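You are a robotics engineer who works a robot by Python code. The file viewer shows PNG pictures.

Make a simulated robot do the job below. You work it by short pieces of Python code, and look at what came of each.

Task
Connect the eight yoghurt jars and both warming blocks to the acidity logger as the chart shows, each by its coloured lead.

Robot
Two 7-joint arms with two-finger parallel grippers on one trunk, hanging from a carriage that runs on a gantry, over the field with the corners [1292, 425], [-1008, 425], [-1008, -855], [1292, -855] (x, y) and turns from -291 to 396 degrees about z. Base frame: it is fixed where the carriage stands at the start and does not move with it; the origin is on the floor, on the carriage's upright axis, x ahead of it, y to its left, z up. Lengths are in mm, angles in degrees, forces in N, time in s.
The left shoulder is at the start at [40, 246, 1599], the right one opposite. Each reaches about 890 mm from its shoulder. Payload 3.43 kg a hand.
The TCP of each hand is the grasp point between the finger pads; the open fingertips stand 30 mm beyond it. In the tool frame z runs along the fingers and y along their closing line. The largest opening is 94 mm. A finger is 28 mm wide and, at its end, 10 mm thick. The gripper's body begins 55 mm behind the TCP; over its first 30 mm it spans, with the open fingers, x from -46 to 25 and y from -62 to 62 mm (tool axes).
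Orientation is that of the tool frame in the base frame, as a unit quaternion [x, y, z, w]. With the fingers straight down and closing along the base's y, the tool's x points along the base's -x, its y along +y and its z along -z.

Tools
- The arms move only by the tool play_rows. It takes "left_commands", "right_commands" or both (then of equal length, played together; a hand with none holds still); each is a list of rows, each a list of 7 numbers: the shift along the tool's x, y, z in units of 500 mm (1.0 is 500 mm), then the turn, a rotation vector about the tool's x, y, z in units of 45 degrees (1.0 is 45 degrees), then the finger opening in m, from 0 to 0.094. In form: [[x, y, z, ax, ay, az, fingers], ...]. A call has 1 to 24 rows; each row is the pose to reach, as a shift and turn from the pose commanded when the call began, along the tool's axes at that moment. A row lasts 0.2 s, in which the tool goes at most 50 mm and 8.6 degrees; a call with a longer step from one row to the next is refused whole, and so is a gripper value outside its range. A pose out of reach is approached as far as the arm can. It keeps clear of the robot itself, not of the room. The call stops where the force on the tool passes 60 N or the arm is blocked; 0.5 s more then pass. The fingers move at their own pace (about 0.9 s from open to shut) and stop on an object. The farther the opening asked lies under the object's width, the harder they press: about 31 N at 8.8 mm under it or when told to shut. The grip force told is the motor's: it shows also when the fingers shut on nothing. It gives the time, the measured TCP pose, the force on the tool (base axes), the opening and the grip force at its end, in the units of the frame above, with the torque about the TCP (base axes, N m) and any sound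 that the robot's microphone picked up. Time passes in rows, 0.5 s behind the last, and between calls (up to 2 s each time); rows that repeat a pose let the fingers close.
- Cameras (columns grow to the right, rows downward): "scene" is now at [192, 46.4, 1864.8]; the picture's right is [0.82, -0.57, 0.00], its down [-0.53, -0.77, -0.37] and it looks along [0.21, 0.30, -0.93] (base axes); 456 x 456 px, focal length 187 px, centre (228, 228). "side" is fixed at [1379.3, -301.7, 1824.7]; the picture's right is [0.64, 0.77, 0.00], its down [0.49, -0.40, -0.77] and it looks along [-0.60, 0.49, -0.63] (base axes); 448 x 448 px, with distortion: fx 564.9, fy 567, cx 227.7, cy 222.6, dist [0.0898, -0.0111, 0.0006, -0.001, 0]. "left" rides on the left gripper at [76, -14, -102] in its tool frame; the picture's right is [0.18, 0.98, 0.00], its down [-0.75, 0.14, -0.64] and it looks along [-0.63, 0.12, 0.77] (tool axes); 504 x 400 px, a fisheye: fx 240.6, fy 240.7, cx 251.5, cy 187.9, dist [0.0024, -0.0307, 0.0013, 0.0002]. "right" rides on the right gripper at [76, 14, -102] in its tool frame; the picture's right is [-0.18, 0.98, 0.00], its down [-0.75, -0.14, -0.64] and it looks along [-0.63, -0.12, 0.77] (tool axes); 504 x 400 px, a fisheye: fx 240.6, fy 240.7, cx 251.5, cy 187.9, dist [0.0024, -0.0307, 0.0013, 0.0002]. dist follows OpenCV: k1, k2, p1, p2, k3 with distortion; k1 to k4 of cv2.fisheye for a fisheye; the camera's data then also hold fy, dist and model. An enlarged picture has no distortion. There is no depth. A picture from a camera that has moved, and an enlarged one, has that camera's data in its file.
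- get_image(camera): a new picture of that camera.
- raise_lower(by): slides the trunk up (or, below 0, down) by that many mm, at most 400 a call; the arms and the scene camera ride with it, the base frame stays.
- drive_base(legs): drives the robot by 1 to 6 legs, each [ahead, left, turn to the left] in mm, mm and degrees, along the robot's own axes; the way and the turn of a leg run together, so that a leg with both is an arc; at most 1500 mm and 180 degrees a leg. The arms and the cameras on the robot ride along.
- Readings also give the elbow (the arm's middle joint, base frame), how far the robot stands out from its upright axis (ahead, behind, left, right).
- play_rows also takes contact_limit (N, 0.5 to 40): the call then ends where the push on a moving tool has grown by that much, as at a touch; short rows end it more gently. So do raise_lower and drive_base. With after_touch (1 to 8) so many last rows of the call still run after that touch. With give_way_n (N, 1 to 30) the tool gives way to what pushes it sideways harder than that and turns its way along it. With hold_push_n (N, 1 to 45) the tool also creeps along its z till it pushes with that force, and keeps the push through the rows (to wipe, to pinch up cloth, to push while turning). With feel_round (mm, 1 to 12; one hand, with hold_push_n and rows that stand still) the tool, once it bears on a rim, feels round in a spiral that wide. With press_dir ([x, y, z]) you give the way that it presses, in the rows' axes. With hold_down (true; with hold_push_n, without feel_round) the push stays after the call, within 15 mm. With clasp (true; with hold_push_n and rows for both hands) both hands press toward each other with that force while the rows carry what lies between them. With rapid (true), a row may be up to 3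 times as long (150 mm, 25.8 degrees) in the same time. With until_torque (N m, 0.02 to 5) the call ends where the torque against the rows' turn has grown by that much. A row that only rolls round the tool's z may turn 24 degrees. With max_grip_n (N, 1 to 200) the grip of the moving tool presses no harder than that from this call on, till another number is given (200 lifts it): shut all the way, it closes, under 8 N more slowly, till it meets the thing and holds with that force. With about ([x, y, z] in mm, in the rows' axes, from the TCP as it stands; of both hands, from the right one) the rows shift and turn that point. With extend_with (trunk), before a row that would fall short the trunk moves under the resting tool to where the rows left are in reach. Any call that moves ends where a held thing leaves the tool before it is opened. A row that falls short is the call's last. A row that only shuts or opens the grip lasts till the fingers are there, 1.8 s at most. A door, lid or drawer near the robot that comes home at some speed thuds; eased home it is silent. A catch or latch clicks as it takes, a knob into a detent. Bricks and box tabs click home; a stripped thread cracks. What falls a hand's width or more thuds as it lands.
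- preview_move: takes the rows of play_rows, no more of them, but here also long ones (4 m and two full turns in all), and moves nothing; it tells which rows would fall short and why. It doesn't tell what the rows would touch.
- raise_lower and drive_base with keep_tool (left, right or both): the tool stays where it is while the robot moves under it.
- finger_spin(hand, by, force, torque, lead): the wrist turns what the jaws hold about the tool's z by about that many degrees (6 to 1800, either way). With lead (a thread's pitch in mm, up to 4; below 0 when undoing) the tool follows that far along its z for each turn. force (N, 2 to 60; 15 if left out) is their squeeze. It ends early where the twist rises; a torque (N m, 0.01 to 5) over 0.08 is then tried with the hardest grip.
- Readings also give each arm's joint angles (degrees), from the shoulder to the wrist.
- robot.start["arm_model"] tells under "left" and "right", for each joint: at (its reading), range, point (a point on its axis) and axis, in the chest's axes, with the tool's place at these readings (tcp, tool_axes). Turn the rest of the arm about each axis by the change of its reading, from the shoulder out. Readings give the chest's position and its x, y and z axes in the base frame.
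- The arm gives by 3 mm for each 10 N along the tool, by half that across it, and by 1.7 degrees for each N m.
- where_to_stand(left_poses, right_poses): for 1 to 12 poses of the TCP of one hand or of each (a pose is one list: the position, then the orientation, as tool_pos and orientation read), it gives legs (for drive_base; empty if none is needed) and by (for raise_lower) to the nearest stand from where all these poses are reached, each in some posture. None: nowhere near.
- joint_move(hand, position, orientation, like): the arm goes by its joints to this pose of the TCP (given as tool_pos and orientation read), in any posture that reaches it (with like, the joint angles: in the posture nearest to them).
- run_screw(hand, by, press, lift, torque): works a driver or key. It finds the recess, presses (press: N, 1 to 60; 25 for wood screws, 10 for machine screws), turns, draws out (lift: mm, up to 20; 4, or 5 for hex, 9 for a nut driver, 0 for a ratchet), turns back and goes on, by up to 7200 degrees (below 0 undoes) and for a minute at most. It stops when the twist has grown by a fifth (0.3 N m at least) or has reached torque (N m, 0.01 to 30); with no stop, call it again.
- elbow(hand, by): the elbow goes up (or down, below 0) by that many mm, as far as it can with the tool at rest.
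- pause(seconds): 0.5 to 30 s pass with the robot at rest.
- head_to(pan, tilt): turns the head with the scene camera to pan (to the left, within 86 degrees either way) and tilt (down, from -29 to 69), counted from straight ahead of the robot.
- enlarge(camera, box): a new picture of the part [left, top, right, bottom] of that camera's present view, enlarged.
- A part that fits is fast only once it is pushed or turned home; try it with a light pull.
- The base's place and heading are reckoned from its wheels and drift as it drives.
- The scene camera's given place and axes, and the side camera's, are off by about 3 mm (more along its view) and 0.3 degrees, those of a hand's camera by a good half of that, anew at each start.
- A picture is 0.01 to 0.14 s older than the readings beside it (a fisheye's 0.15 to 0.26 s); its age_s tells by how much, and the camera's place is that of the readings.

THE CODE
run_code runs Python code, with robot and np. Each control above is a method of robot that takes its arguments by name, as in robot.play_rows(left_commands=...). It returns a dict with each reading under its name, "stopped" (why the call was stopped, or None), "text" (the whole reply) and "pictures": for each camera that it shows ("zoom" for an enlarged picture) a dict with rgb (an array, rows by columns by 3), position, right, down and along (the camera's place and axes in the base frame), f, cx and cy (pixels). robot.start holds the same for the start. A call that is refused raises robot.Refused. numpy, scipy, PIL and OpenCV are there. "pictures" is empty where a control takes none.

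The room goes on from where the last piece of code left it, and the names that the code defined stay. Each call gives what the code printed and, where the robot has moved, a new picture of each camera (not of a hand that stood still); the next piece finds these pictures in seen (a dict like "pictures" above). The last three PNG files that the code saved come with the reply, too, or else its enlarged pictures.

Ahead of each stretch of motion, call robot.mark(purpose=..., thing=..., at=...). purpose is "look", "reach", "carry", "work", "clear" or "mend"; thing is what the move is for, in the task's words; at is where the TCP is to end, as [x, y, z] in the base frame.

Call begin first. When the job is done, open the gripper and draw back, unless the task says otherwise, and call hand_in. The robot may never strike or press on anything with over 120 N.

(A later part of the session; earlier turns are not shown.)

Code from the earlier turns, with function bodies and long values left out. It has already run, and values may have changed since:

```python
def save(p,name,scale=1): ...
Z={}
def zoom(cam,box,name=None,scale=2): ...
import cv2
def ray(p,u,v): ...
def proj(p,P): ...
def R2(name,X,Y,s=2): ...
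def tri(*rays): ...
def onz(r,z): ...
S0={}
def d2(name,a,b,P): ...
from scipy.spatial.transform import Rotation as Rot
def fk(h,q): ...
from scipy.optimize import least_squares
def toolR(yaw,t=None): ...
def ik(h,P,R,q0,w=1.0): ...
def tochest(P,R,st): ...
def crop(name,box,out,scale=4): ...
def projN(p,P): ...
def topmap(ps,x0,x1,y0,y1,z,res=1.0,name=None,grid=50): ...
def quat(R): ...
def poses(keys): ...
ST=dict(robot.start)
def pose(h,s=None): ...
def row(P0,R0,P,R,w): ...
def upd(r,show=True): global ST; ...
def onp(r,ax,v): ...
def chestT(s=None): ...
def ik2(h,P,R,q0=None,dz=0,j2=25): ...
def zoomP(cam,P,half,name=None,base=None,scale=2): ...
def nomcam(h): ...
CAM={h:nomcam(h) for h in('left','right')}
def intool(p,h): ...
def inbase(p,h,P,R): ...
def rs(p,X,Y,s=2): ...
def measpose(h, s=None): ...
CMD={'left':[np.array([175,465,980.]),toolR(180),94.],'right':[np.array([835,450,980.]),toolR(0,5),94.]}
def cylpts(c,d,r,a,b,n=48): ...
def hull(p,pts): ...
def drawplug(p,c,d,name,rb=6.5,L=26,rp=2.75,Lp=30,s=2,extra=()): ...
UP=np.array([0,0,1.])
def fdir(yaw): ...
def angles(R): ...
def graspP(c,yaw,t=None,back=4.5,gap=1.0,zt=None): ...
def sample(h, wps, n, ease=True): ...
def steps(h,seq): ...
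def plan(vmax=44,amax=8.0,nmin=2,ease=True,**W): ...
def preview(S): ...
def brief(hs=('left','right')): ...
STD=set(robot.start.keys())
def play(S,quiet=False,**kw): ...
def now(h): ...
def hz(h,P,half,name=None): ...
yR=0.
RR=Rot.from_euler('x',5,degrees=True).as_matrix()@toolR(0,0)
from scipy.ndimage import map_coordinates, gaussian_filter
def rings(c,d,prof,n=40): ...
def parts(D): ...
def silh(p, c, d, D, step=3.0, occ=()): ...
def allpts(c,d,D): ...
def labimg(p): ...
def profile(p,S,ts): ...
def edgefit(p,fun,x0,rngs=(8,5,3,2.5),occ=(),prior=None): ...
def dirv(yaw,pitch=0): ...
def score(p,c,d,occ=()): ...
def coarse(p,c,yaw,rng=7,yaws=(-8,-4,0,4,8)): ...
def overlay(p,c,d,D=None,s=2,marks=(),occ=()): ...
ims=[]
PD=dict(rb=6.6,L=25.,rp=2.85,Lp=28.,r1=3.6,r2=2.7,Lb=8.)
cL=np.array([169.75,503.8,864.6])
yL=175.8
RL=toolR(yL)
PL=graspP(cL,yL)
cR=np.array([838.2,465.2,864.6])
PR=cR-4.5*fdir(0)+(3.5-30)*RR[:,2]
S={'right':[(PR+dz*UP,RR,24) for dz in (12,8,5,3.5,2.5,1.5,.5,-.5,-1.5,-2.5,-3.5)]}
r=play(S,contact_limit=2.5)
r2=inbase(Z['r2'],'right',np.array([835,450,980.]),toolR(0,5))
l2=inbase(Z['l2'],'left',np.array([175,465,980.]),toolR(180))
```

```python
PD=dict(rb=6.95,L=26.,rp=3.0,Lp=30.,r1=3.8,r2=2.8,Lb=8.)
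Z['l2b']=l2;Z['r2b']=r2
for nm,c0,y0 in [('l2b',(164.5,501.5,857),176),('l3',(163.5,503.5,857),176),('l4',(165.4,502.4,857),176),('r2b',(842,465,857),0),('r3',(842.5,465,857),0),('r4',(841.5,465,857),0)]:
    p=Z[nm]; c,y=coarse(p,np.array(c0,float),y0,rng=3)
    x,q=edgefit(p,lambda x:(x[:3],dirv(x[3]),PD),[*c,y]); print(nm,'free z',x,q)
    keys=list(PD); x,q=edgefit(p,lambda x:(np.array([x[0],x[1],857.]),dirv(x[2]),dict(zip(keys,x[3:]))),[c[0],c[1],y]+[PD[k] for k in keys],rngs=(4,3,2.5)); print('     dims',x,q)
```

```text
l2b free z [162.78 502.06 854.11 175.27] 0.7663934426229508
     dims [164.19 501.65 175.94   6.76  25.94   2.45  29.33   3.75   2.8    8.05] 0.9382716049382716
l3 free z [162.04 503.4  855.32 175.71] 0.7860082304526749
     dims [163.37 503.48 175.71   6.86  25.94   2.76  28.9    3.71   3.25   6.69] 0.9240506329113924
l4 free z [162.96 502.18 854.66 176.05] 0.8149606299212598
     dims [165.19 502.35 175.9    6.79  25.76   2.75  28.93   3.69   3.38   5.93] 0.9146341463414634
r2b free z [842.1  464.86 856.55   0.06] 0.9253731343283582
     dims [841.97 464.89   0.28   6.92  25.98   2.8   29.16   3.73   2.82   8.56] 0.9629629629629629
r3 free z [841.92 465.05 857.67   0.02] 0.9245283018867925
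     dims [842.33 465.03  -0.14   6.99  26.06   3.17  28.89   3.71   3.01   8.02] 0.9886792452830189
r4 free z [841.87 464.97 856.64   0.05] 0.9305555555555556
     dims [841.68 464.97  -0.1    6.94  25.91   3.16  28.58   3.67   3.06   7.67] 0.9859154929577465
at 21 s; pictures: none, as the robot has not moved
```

```python
PD.update(Lp=29.,r1=3.72,r2=2.9)
ZT=850.
cL=np.array([164.0,502.3,857]); yL=176.; RL=toolR(yL); PL=graspP(cL,yL)
cR=np.array([841.9,465.0,857]); PR=cR-4.5*fdir(0)+(3.5-30)*RR[:,2]
print(PL,PR)
robot.mark(purpose='reach',thing='orange lead',at=PL.tolist())
S={'left':[(PL+dz*UP,RL,28) for dz in (1.5,.5,-.5,-1.3,-2.1,-2.9,-3.7,-4.5,-5.3,-6)]}
r=play(S,contact_limit=2.5)
robot.mark(purpose='reach',thing='orange lead',at=PR.tolist())
S={'right':[(PR+dz*UP,RR,24) for dz in (2.5,1.5,.7,0,-.7,-1.4)]}
r=play(S,contact_limit=2.5)
a=hz('left',cL+10*fdir(yL),60,'l5'); b=hz('right',cR+10*fdir(yR),60,'r5')
ims=[]
for nm,c0,y0 in [('l5',cL,176),('r5',cR,0)]:
    p=Z[nm]; c,y=coarse(p,np.array(c0,float),y0,rng=3)
    x,q=edgefit(p,lambda x:(x[:3],dirv(x[3]),PD),[*c,y]); P,R=p['pose']; print(nm,'free z',x,q,'tool',R.T@(x[:3]-P))
```

```text
[174.71 501.55 883.26] [837.4  462.69 883.4 ]
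  >> stopped in row 7 (left hand): the force on the tool changed by as much as was asked; the commanded pose now lies on the row's line, as far along as the tool got | left joints allow a turn about the tool's z of: [360.0, -190.0] | stopped in row 7 (left hand): the force on the tool changed by as much as was asked; the commanded pose now lies on the row's line, as far along as the tool got
  cmd reset left
left: cmd [175.  500.3 882.4] read-cmd [0. 0. 0.] rot [-0.18  0.07  0.1 ] F [0.5, 0.4, 0.6] T [-0.01, -0.03, 0.0] w 27.9 g 0.0 q [2, 11, 5, 86, 27, -87, 54]
  >> stopped in row 6 (right hand): the force on the tool changed by as much as was asked; the commanded pose now lies on the row's line, as far along as the tool got | right joints allow a turn about the tool's z of: [110.0, -360.0] | stopped in row 6 (right hand): the force on the tool changed by as much as was asked; the commanded pose now lies on the row's line, as far along as the tool got
  cmd reset right
right: cmd [839.1 463.7 882.3] read-cmd [0. 0. 0.] rot [0.16 0.   0.  ] F [0.0, 0.2, 1.7] T [-0.01, 0.03, 0.02] w 23.5 g 0.2 q [-8, 0, -7, 100, 33, -87, 64]
l5 free z [162.84 500.61 855.68 176.21] 0.851145038167939 tool [-6.34  0.53 28.66]
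r5 free z [843.29 466.33 856.37   0.05] 0.956081081081081 tool [-4.19  0.36 26.06]
at 25 s; pictures: scene, right, left, side, l5.png, r5.png
```

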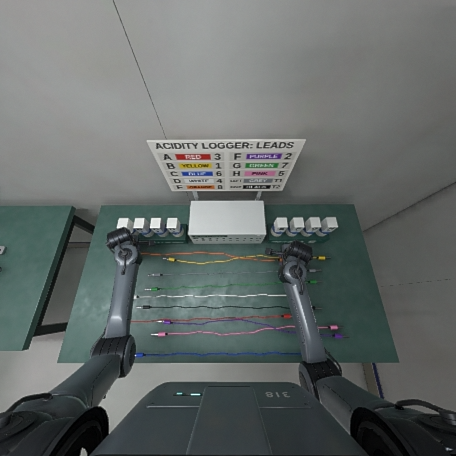

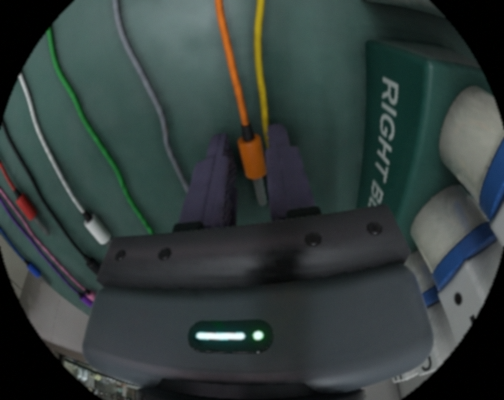

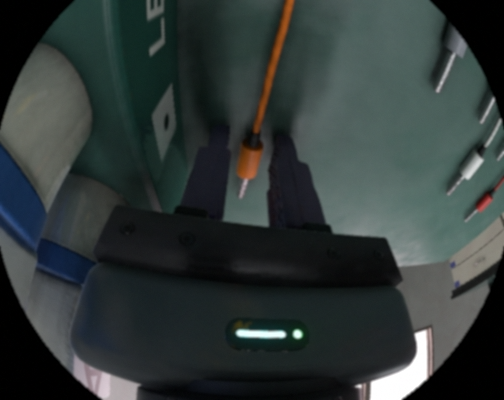

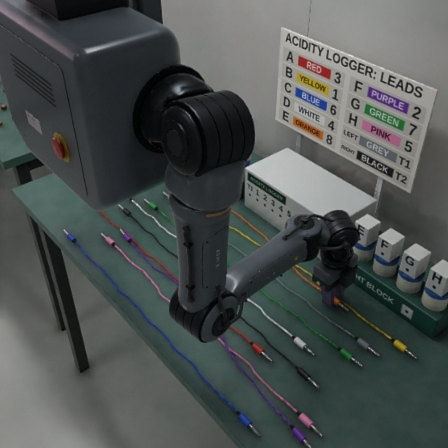

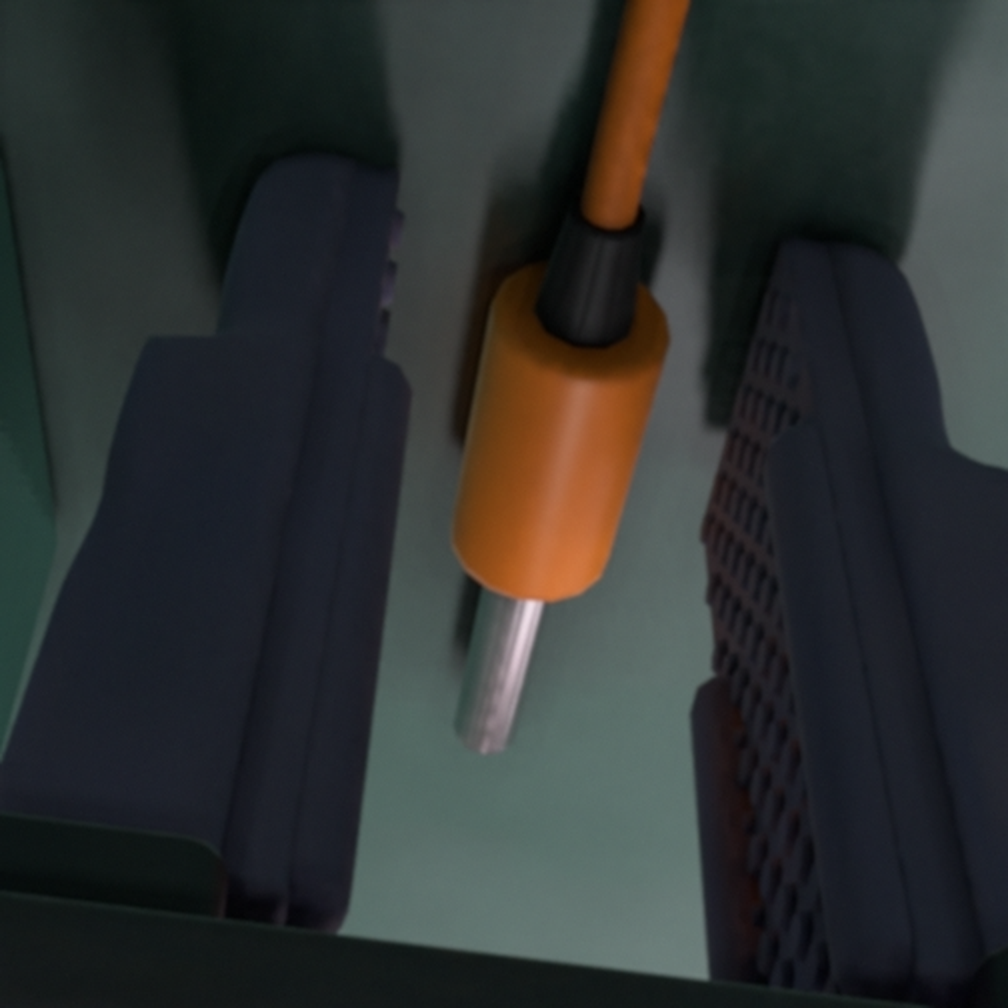

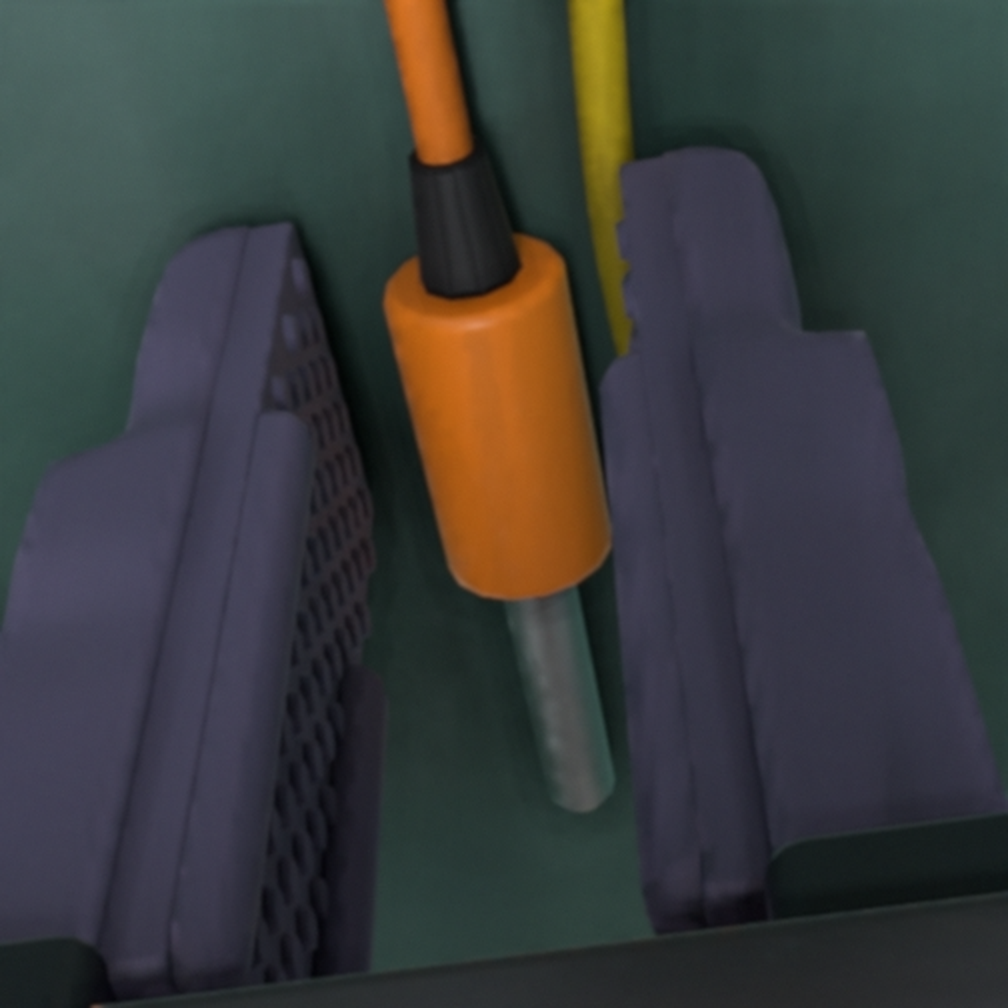

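```python
v=np.array([-76,14,132.]); CAM['left']=(CAM['left'][0]-1.3*v/np.linalg.norm(v),CAM['left'][1])
CMD['left'][0]=np.array([174.71,501.55,880.7]); CMD['right'][0]=np.array([837.4,462.69,882.4])
def online(P,pts):
    best=None
    for a,b in zip(pts[:-1],pts[1:]):
        d=b-a; L=d@d; s=0 if L<1e-9 else np.clip((P-a)@d/L,0,1); q=a+s*d; e=np.linalg.norm(q-P)
        if best is None or e<best[0]: best=(e,q)
    return best
def play(S,quiet=False,**kw):
    n=len(next(iter(S.values()))); k=-(-n//24); cuts=np.linspace(0,n,k+1).round().astype(int)
    for a,b in zip(cuts[:-1],cuts[1:]):
        r=upd(robot.play_rows(**{h+'_commands':[row(CMD[h][0],CMD[h][1],*x) for x in s[a:b]] for h,s in S.items()},**kw),False)
        extra=[l for l in r['text'].split('\n') if l.split(':')[0] not in STD and 'joints allow' not in l]
        if extra: print('  >>',' | '.join(extra))
        for h,s in S.items():
            P,R=pose(h)
            if r['stopped'] or np.linalg.norm(P-s[b-1][0])>9:
                e,q=online(P,[CMD[h][0]]+[np.array(x[0],float) for x in s[a:b]])
                CMD[h]=[q if e<4 else P,s[b-1][1] if Rot.from_matrix(R.T@s[b-1][1]).magnitude()<0.02 else R,s[b-1][2]]; print('  cmd reset',h,round(e,1))
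            else: CMD[h]=[np.array(s[b-1][0],float),s[b-1][1],s[b-1][2]]
        if r['stopped']: break
    if not quiet: brief(S.keys())
    return r
robot.mark(purpose='reach',thing='orange lead',at=CMD['left'][0].tolist())
S={'left':[(CMD['left'][0]+0.7*UP,RL,0)]*2,'right':[(CMD['right'][0]+0.4*UP,RR,0)]*2}
r=play(S); print(ST['time_s'])
GP={'left':np.array([-15,0,30.]),'right':np.array([-15,0,30.])}
def handzoom(h,name=None,half=50):
    P,R=CMD[h][:2]; return hz(h,P+R@np.array([-22,0,30.]),half,name)
a=handzoom('left','l6'); b=handzoom('right','r6')
```

```text
left: cmd [174.71 501.55 881.4 ] read-cmd [ 0.29 -0.45  2.3 ] rot [-0.18  0.07  0.1 ] F [-0.6, 0.0, -0.5] T [0.03, 0.0, -0.01] w 12.5 g 30.8 q [2, 11, 5, 86, 27, -87, 54]
right: cmd [837.4  462.69 882.8 ] read-cmd [ 1.8   1.31 -0.1 ] rot [0.16 0.   0.  ] F [0.0, 0.4, 0.6] T [0.07, -0.02, -0.05] w 12.5 g 31.0 q [-8, 0, -7, 100, 33, -87, 64]
25.9
at 26 s; pictures: scene, right, left, side, l6.png, r6.png
```

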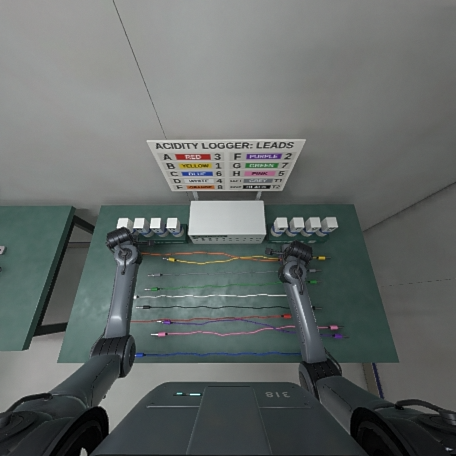

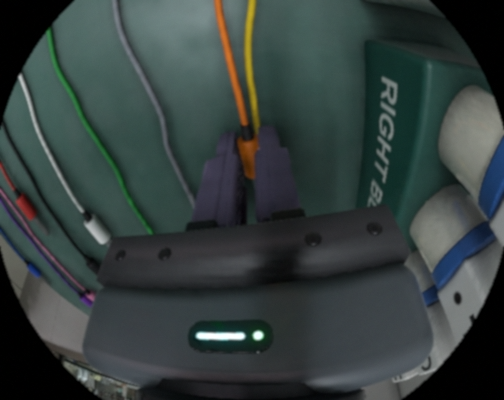

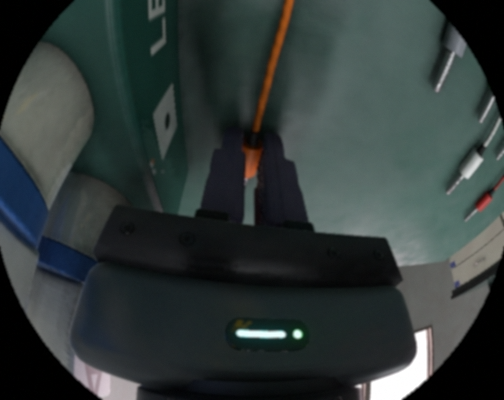

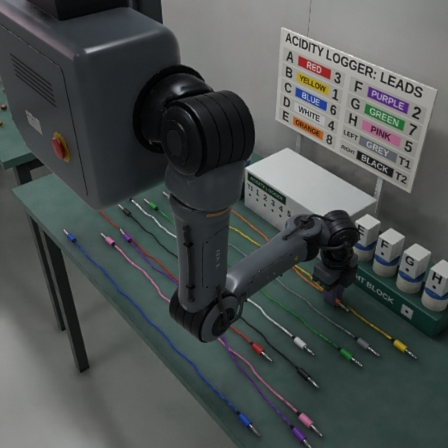

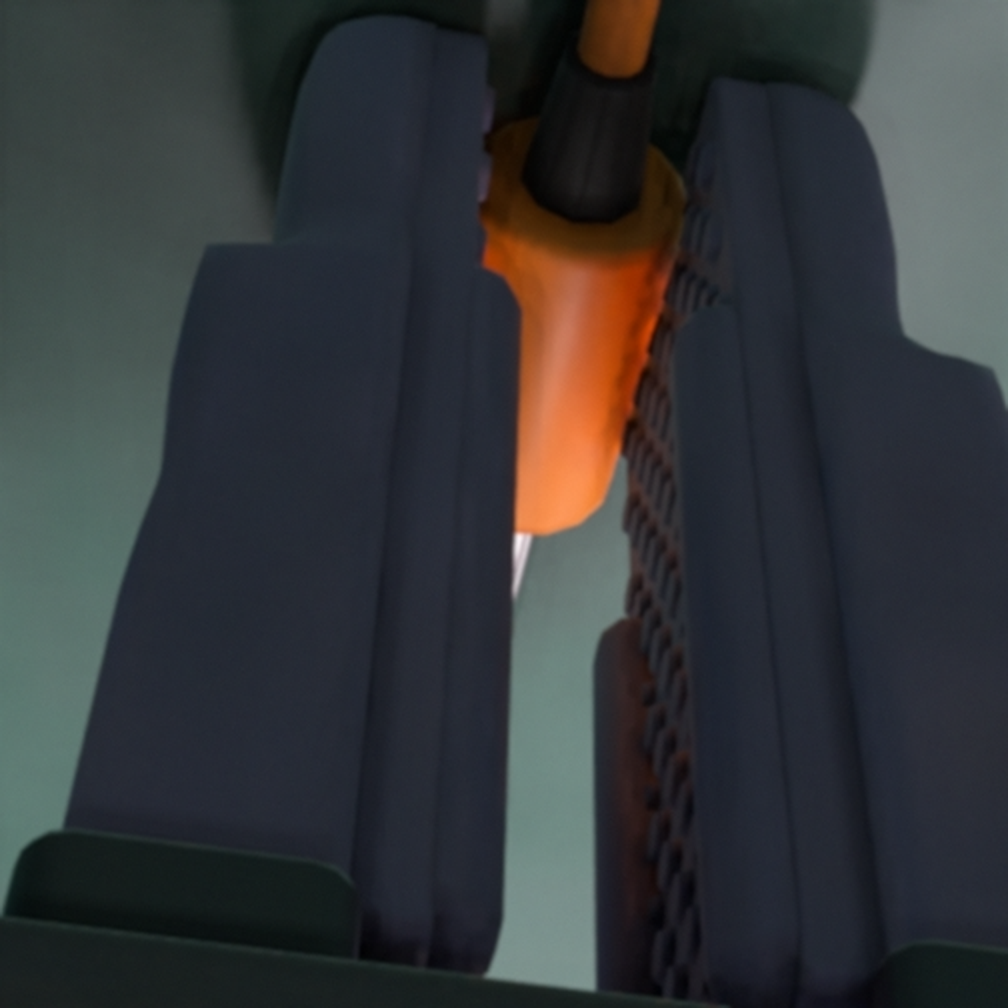

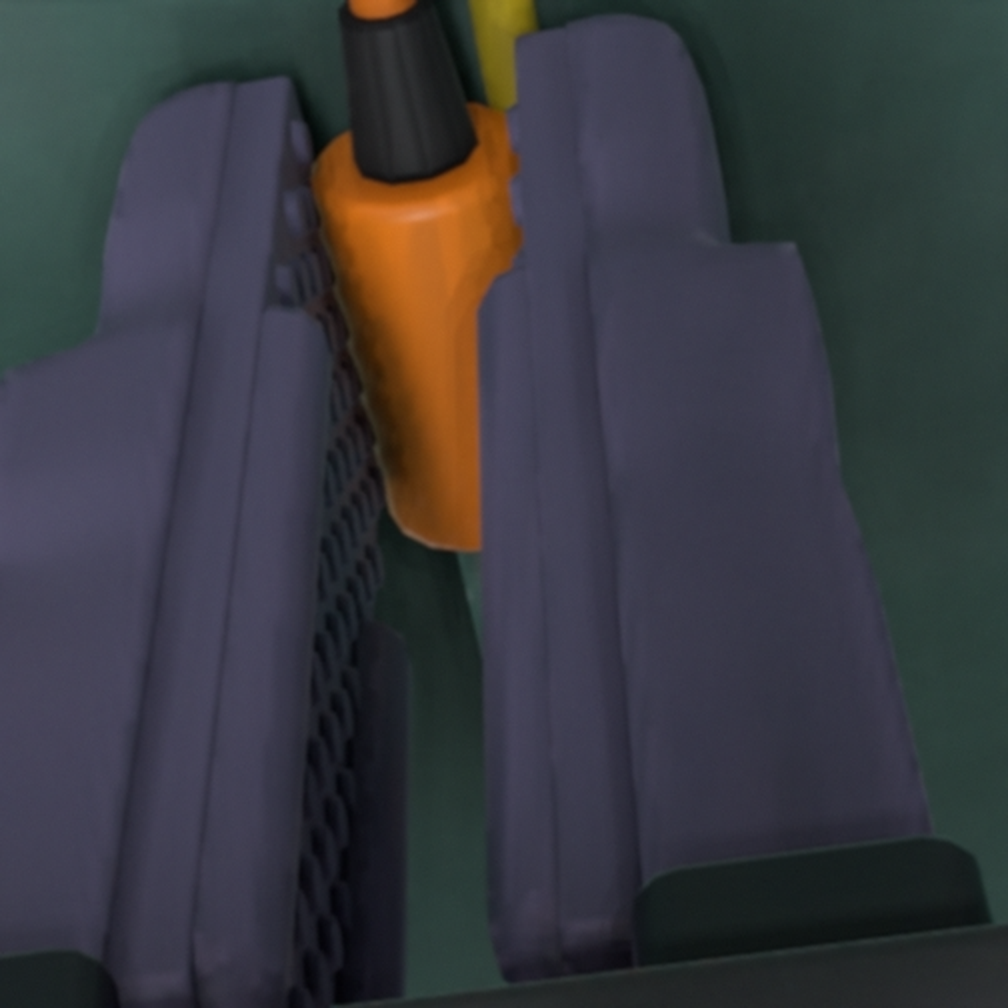

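```python
SOCK={k:v+[-3,4.7,-8] for k,v in S0.items()}; SOCK['D']=SOCK['C']+[65.8,0,0]
HELD={'left':(np.array([-5.5,0,28.1]),RL.T@fdir(yL)),'right':(np.array([-4.2,0,26.4]),RR.T@fdir(0))}
TIPL=PD['L']/2+PD['Lp']
def tippose(h,tip,yaw=90.):
    c,d=HELD[h]; t=np.degrees(np.arctan2(d[2],-d[0])); R=toolR(yaw,t)
    return np.array(tip,float)-R@(c+TIPL*d),R
def tipnow(h):
    c,d=HELD[h]; return CMD[h][0]+CMD[h][1]@(c+TIPL*d)
Z['hold_left']=a; Z['hold_right']=b
Pl,Rl=tippose('left',SOCK['8']+[-50,-30,12]); Pr,Rr=tippose('right',SOCK['E']+[50,-30,8])
print(Pl,Pr)
S=plan(vmax=42,left=[(0.13,CMD['left'][0]+[4,-5,40],RL,0),(0.42,[320,455,1010],toolR(145),0),(0.75,[540,440,1000],toolR(100),0),(1,Pl,Rl,0)],
       right=[(0.15,CMD['right'][0]+[-2,-1,35],RR,0),(0.6,[850,450,985],toolR(55,0),0),(1,Pr,Rr,0)])
print(len(S['left']),preview(S))
```

```text
[645.87 462.49 937.27] [ 861.22  487.68 1002.53]
26 right hand would fall short: row 19, 20, 21, 22, 23, 24 (row 19: the arm would meet the robot's body; short by 10.0 mm and 7.0 degrees; another posture of the arm reaches the last pose; with extend_with the robot looks for a place from which the rows are in reach)
at 26 s; pictures: scene, side
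```

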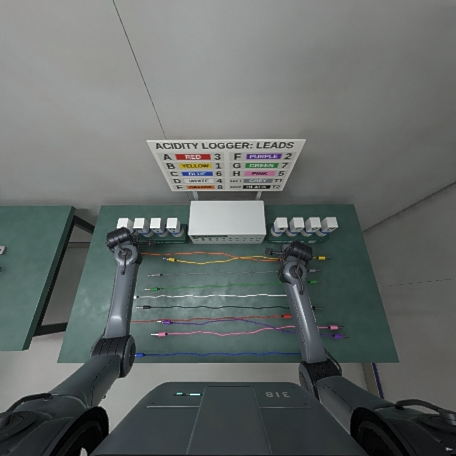

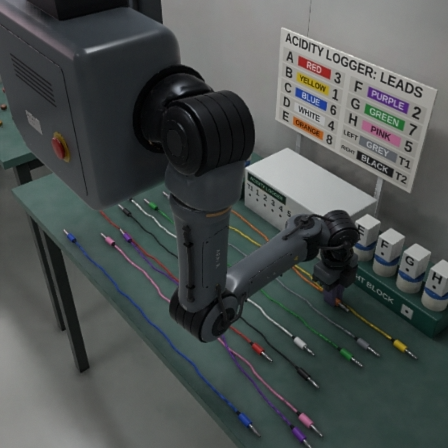

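```python
def pv(h,*pr): return robot.preview_move(**{h+'_commands':[row(CMD[h][0],CMD[h][1],np.array(P,float),R,0) for P,R in pr]})['text'][:230]
for P,yaw,t in [((861,488,1002),90,0),((861,488,1002),90,12),((861,488,950),90,0),((861,488,1002),60,0),((940,488,1002),90,0),((812,515,994),90,0),((812,515,994),90,12),((940,500,1000),90,12),((1009,500,1000),90,12),((457,510,925),90,12)]:
    print(P,yaw,t,ik2('right',P,toolR(yaw,t))[0].round(),pv('right',(P,toolR(yaw,t))))
```

```text
(861, 488, 1002) 90 0 [   3.   14.  -14.  110.   37. -113.  -21.] right hand would fall short: row 1 (row 1: the arm would meet the robot's body; short by 19.0 mm and 13.0 degrees; another posture of the arm reaches the last pose; with extend_with the robot looks for a place from which the rows 
(861, 488, 1002) 90 12 [  -3.   13.  -15.  115.   47. -101.  -29.] every row is in reach
(861, 488, 950) 90 0 [   1.   10.  -14.  102.   43. -105.  -28.] every row is in reach
(861, 488, 1002) 60 0 [   3.   14.  -14.  110.   37. -113.    9.] every row is in reach
(940, 488, 1002) 90 0 [   2.   14.   -2.  107.   37. -113.  -33.] right hand would fall short: row 1 (row 1: the arm would meet the robot's body; short by 34.0 mm and 19.0 degrees; another posture of the arm reaches the last pose; with extend_with the robot looks for a place from which the rows 
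(812, 515, 994) 90 0 [   8.   11.  -21.  103.   38. -111.  -16.] right hand would fall short: row 1 (row 1: the arm would meet the robot's body; short by 8.0 mm and 5.0 degrees; another posture of the arm reaches the last pose; with extend_with the robot looks for a place from which the rows ar
(812, 515, 994) 90 12 [  2.  11. -22. 110.  44. -99. -21.] every row is in reach
(940, 500, 1000) 90 12 [  -1.    9.   -1.  110.   50. -101.  -47.] every row is in reach
(1009, 500, 1000) 90 12 [   2.    3.   16.  107.   36. -100.  -51.] every row is in reach
(457, 510, 925) 90 12 [ 27. -12. -52.  63. -32. -81.  84.] every row is in reach
at 26 s; pictures: scene, side
```

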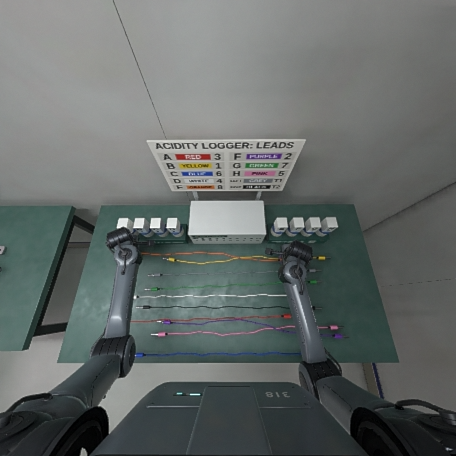

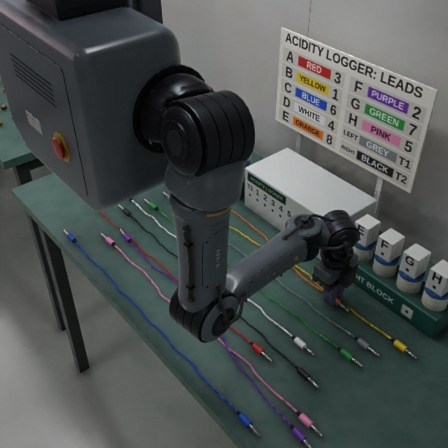

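```python
dz=55*UP
for h,P,yaw,t in [('right',(861,488,1002),90,0),('right',(812,545,995),90,0),('right',(812,545,1030),90,0),('left',(696,522,925),90,12),('left',(726,522,925),90,12),('right',(457,522,925),90,12),('right',(486,522,925),90,12)]:
    if h=='left':
        t_=robot.preview_move(left_commands=[row(*CMD['left'][:2],np.array(P)-dz,toolR(yaw,t),0)],right_commands=[row(*CMD['right'][:2],np.array([950,450,950.]),toolR(60),0)])['text'][:200]
    else: t_=pv(h,(np.array(P)-dz,toolR(yaw,t)))
    print(h,P,ik2(h,P,toolR(yaw,t),dz=55)[0].round(),t_)
```

```text
right (861, 488, 1002) [   1.   10.  -14.  102.   43. -104.  -28.] every row is in reach
right (812, 545, 995) [  11.    4.  -17.   89.   41. -101.  -24.] every row is in reach
right (812, 545, 1030) [  12.    8.  -20.   94.   40. -107.  -21.] every row is in reach
left (696, 522, 925) [ 31.  -6. -57.  58. -39. -70.  93.] every row is in reach
left (726, 522, 925) [ 32. -11. -58.  52. -33. -69.  89.] every row is in reach
right (457, 522, 925) [ 33. -14. -58.  48. -29. -68.  86.] every row is in reach
right (486, 522, 925) [ 32.  -9. -58.  54. -35. -69.  91.] every row is in reach
at 26 s; pictures: scene, side
```

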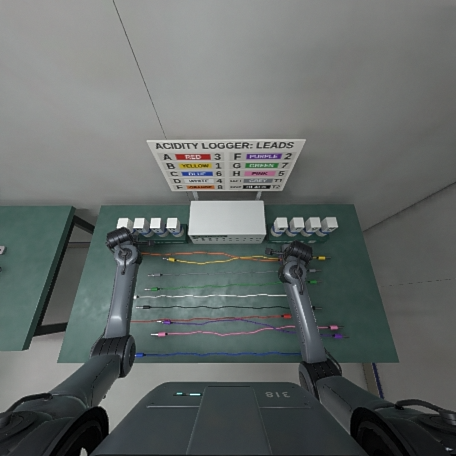

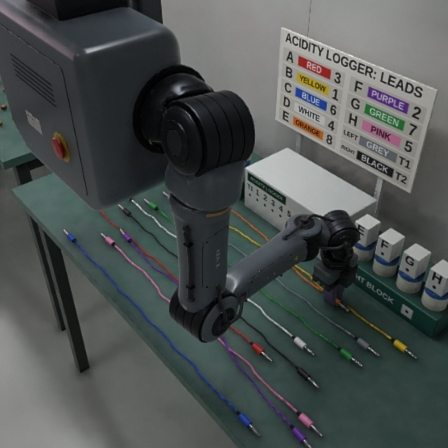

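```python
def trunk(by):
    r=upd(robot.raise_lower(by=by),False)
    for h in CMD: CMD[h][0]=CMD[h][0]+by*UP
    if r['stopped']: print(r['stopped'])
robot.mark(purpose='carry',thing='orange lead',at=Pl.tolist())
trunk(55); brief()
S=plan(vmax=44,left=[(0.3,[320,455,1000],toolR(148),0),(0.7,[540,440,995],toolR(102),0),(1,Pl,Rl,0)],
       right=[(0.5,[850,455,985],toolR(50,0),0),(1,Pr,Rr,0)])
t=preview(S); print(len(S['left']),t)
if t.startswith('every') and ST['left_width']>10 and ST['right_width']>10:
    play(S)
    a=handzoom('left','l7'); b=handzoom('right','r7')
```

```text
left: cmd [174.71 501.55 936.4 ] read-cmd [0.59 0.05 1.1 ] rot [-0.18  0.07  0.1 ] F [0.1, -0.8, -0.5] T [-0.03, -0.04, -0.02] w 12.5 g 31.1 q [2, 11, 4, 86, 28, -87, 54]
right: cmd [837.4  462.69 937.8 ] read-cmd [-1.1  -0.09 -0.6 ] rot [0.04 0.   0.  ] F [-0.5, 0.5, -0.2] T [0.01, 0.04, 0.02] w 12.5 g 31.2 q [-8, 0, -7, 100, 32, -87, 64]
21 every row is in reach
left: cmd [645.87 462.49 937.27] read-cmd [-0.27  0.11  2.13] rot [-0.31  0.17 -0.06] F [0.3, 0.0, 0.4] T [0.0, -0.01, -0.03] w 12.5 g 30.9 q [10, 0, -52, 84, 6, -83, 45]
right: cmd [ 861.22  487.68 1002.53] read-cmd [-0.82 -0.08  0.37] rot [0.08 0.08 0.08] F [-0.1, -0.5, 0.1] T [-0.01, 0.0, -0.03] w 12.5 g 31.0 q [0, -6, 12, 103, -27, -103, 14]
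at 33 s; pictures: scene, right, left, side, l7.png, r7.png
```

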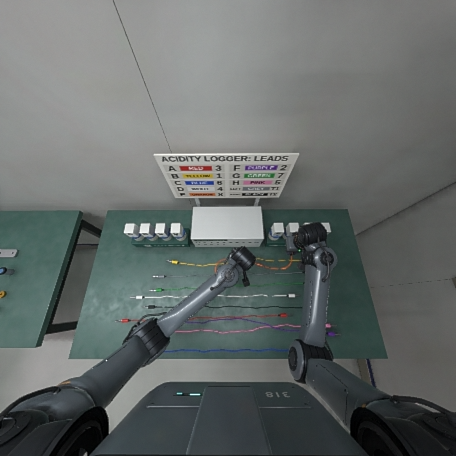

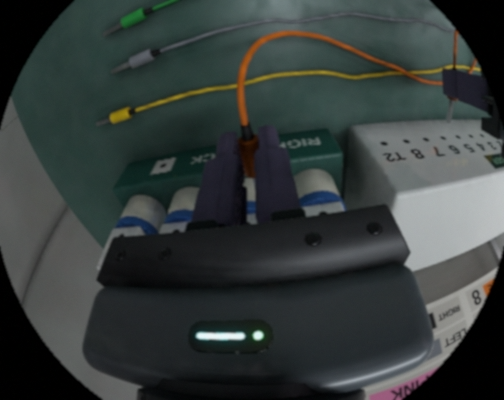

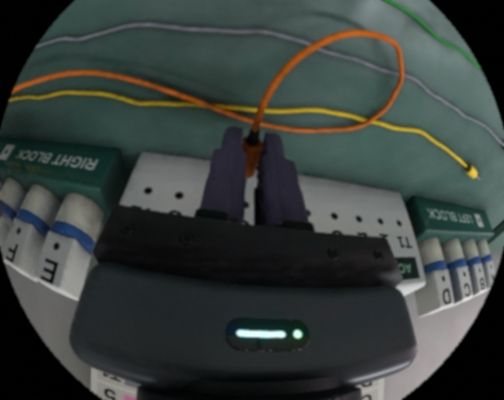

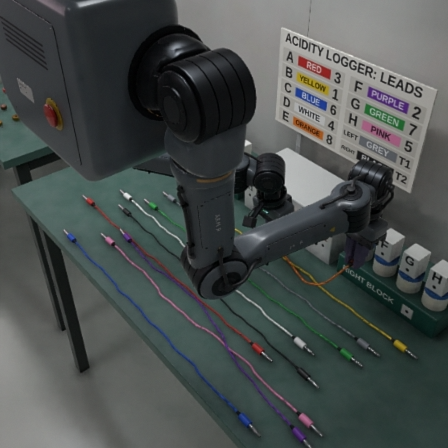

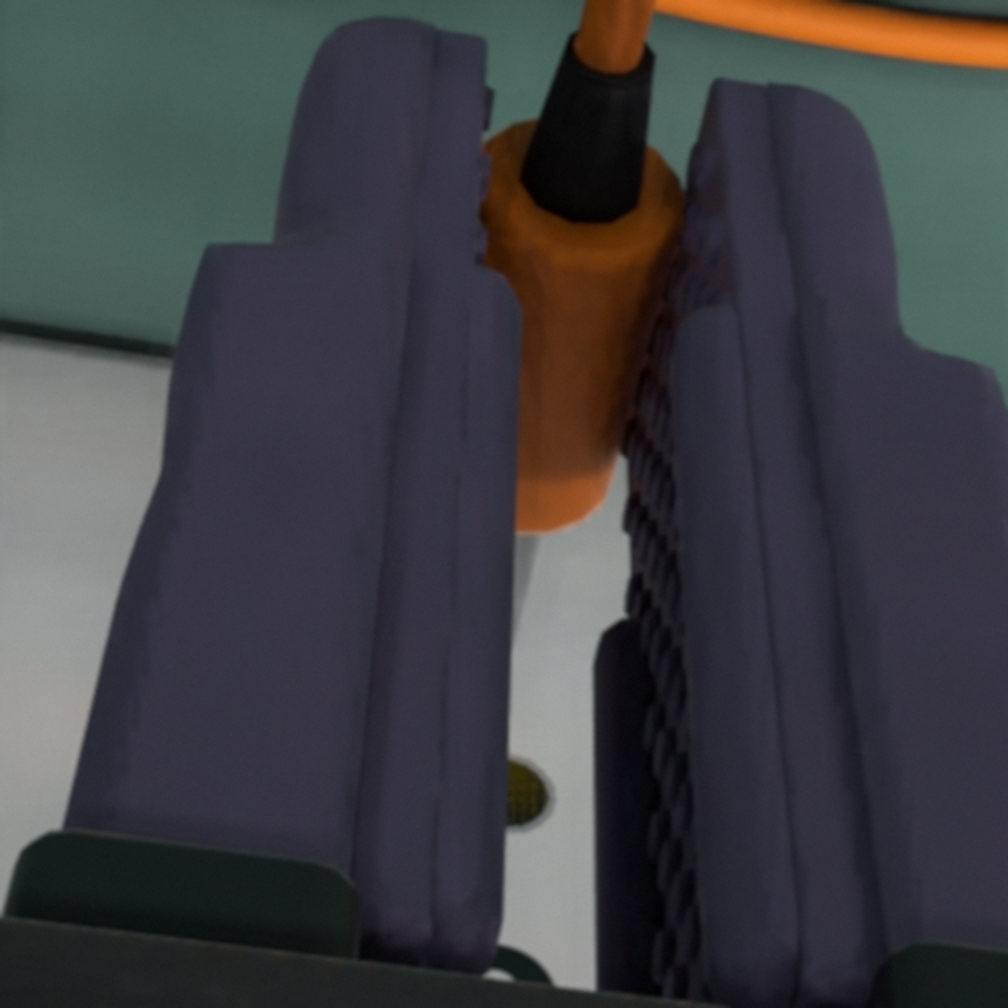

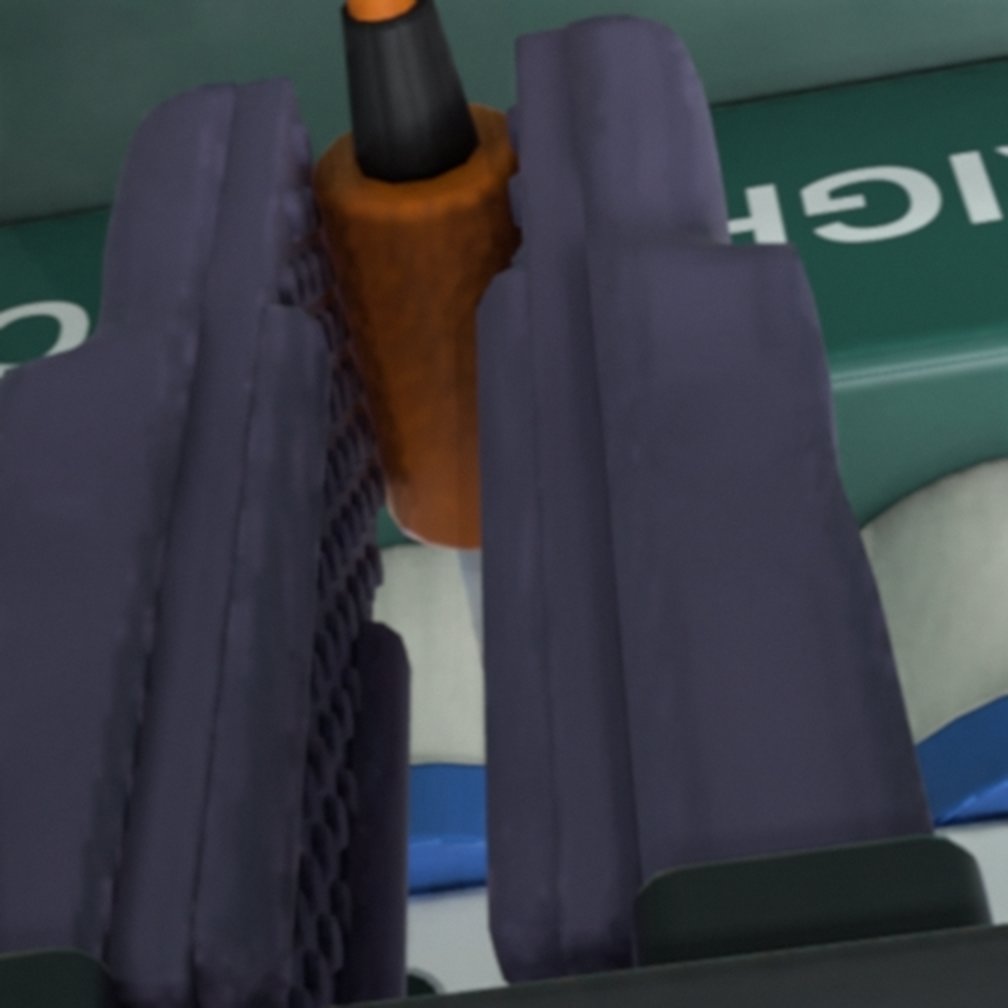

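```python
LOGK=['T1','1','2','3','4','5','6','7','8','T2']
MODEL={k:np.array([-135+30*i,0,50.]) for i,k in enumerate(LOGK)}
MODEL.update({k:np.array([x,18,119.]) for k,x in zip('ABCDEFGH',[-418,-352,-286,-220,220,286,352,418])})
MODEL.update(L=np.array([-385,0,29.]),R=np.array([385,0,29.]))
ORG=np.array([591.3,545.3,849.5,0.])
def sock(k,o=None):
    o=ORG if o is None else o
    return o[:3]+Rot.from_euler('z',o[3],degrees=True).apply(MODEL[k])
def rect(p,P,half=10,res=0.1):
    g=np.arange(-half,half+1e-6,res); X,Zz=np.meshgrid(P[0]+g,P[2]-g); Q=np.stack([X,np.full_like(X,P[1]),Zz],-1)
    u,v=projN(p,Q); return cv2.remap(p['rgb'],u.astype(np.float32),v.astype(np.float32),cv2.INTER_CUBIC,borderMode=cv2.BORDER_REPLICATE),g
def findhole(p,P,half=10,res=0.1):
    im,g=rect(p,P,half,res); gr=cv2.cvtColor(im,cv2.COLOR_RGB2GRAY).astype(np.float32)
    k=np.arange(-5.2,5.21,res); rr=np.hypot(*np.meshgrid(k,k)); T=np.where(rr<3.3,-1.,1.).astype(np.float32); M=(rr<5.2).astype(np.float32)
    T=(T-T[M>0].mean())*M; cc=cv2.matchTemplate(np.log(gr+25),T,cv2.TM_CCORR); j=np.unravel_index(cc.argmax(),cc.shape); cy,cx=j[0]+len(k)//2,j[1]+len(k)//2
    th=np.linspace(0,2*np.pi,48,endpoint=False); rs_=np.arange(2.0,5.2,.05)/res; c=np.array([cx,cy],float); gs=gaussian_filter(gr,1.5)
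    pr=map_coordinates(gs,[c[1]+np.outer(np.sin(th),rs_),c[0]+np.outer(np.cos(th),rs_)],order=1,mode='nearest'); d=pr[:,6:]-pr[:,:-6]; jj=d.argmax(1); w=d.max(1)
    E=c+rs_[3:-3][jj][:,None]*np.stack([np.cos(th),np.sin(th)],-1); ok=w>0.35*np.percentile(w,80)
    s=least_squares(lambda x:np.linalg.norm(E[ok]-x[:2],axis=1)-x[2],[*c,3.3/res],loss='cauchy',f_scale=1.5)
    q=float((np.abs(s.fun)<2.5).sum()/48); x=s.x
    cv2.circle(im,(int(x[0]*16),int(x[1]*16)),int(x[2]*16),(0,255,255),1,cv2.LINE_AA,4)
    return np.array([P[0]+g[0]+x[0]*res,P[1],P[2]-g[0]-x[1]*res]),x[2]*res,q,im
def holes(h,keys,o=None,name='holes.png',half=42):
    out={}; ims=[]
    for k in keys:
        P=sock(k,o); p=hz(h,P,half); Q,r,q,im=findhole(p,P); cv2.putText(im,k,(3,16),0,.6,(255,255,0),2); ims.append(im)
        print(h,k,'off',Q-P,'r %.2f q %.2f'%(r,q))
        if q>=0.6 and 2.7<r<4.3: out[k]=ray(p,*proj(p,Q))
    while len(ims)%5: ims.append(np.zeros_like(ims[0]))
    if name: save(np.vstack([np.hstack(ims[i:i+5]) for i in range(0,len(ims),5)]),name)
    return out
def fitorg(rays,o0=None,sig=(5,5,5,0.5)):
    o0=ORG if o0 is None else o0
    def res(o): return np.r_[np.concatenate([np.cross(sock(k,o)-a,d) for k,(a,d) in rays.items()])/0.3,(o-o0)/np.array(sig)]
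    s=least_squares(res,o0); print('org',s.x,'res',{k:round(float(np.linalg.norm(np.cross(sock(k,s.x)-a,d))),2) for k,(a,d) in rays.items()}); return s.x
HL=holes('left',['T1','1','2','3','6','8','T2','D','E','F','R','L'],name='hl.png')
HR=holes('right',['4','5','6','7','8','T2','R'],name='hr.png')
oL=fitorg(HL); oR=fitorg(HR)
z=hz('right',tipnow('left'),42,'r_sees_l'); save(overlay(z,CMD['left'][0]+CMD['left'][1]@HELD['left'][0],CMD['left'][1]@HELD['left'][1]),'r_sees_l.png')
```

```text
left T1 off [ 0.66  0.   -1.  ] r 3.63 q 1.00
left 1 off [ 0.57  0.   -0.94] r 3.67 q 0.98
left 2 off [ 0.65  0.   -0.9 ] r 3.62 q 1.00
left 3 off [ 0.66  0.   -0.87] r 3.65 q 1.00
left 6 off [ 1.04  0.   -0.83] r 3.64 q 0.56
left 8 off [ 1.75  0.   -0.79] r 3.66 q 1.00
left T2 off [ 2.02  0.   -0.77] r 3.67 q 1.00
left D off [-0.87  0.   -0.98] r 3.51 q 0.75
left E off [4.3  0.   0.12] r 3.70 q 1.00
left F off [5.57 0.   0.18] r 3.82 q 0.85
left R off [ 6.31  0.   -2.02] r 3.53 q 0.83
left L off [ 1.68  0.   -2.58] r 3.30 q 0.48
right 4 off [1.58 0.   0.62] r 3.68 q 0.60
right 5 off [1.6  0.   0.63] r 3.71 q 0.58
right 6 off [1.27 0.   0.5 ] r 3.64 q 0.77
right 7 off [1.34 0.   0.61] r 3.64 q 0.88
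right 8 off [1.2  0.   0.38] r 3.63 q 1.00
right T2 off [1.14 0.   0.2 ] r 3.65 q 0.96
right R off [ 3.33  0.   -2.2 ] r 3.72 q 1.00
org [593.2  543.43 849.8   -0.11] res {'T1': 0.52, '1': 0.25, '2': 0.11, '3': 0.13, '8': 0.62, 'T2': 0.68, 'D': 0.88, 'E': 0.66, 'F': 0.87, 'R': 0.32}
org [592.88 545.35 850.31  -0.25] res {'4': 0.22, '6': 0.05, '7': 0.12, '8': 0.11, 'T2': 0.13, 'R': 0.1}
at 33 s; pictures: hl.png, hr.png, r_sees_l.png
```

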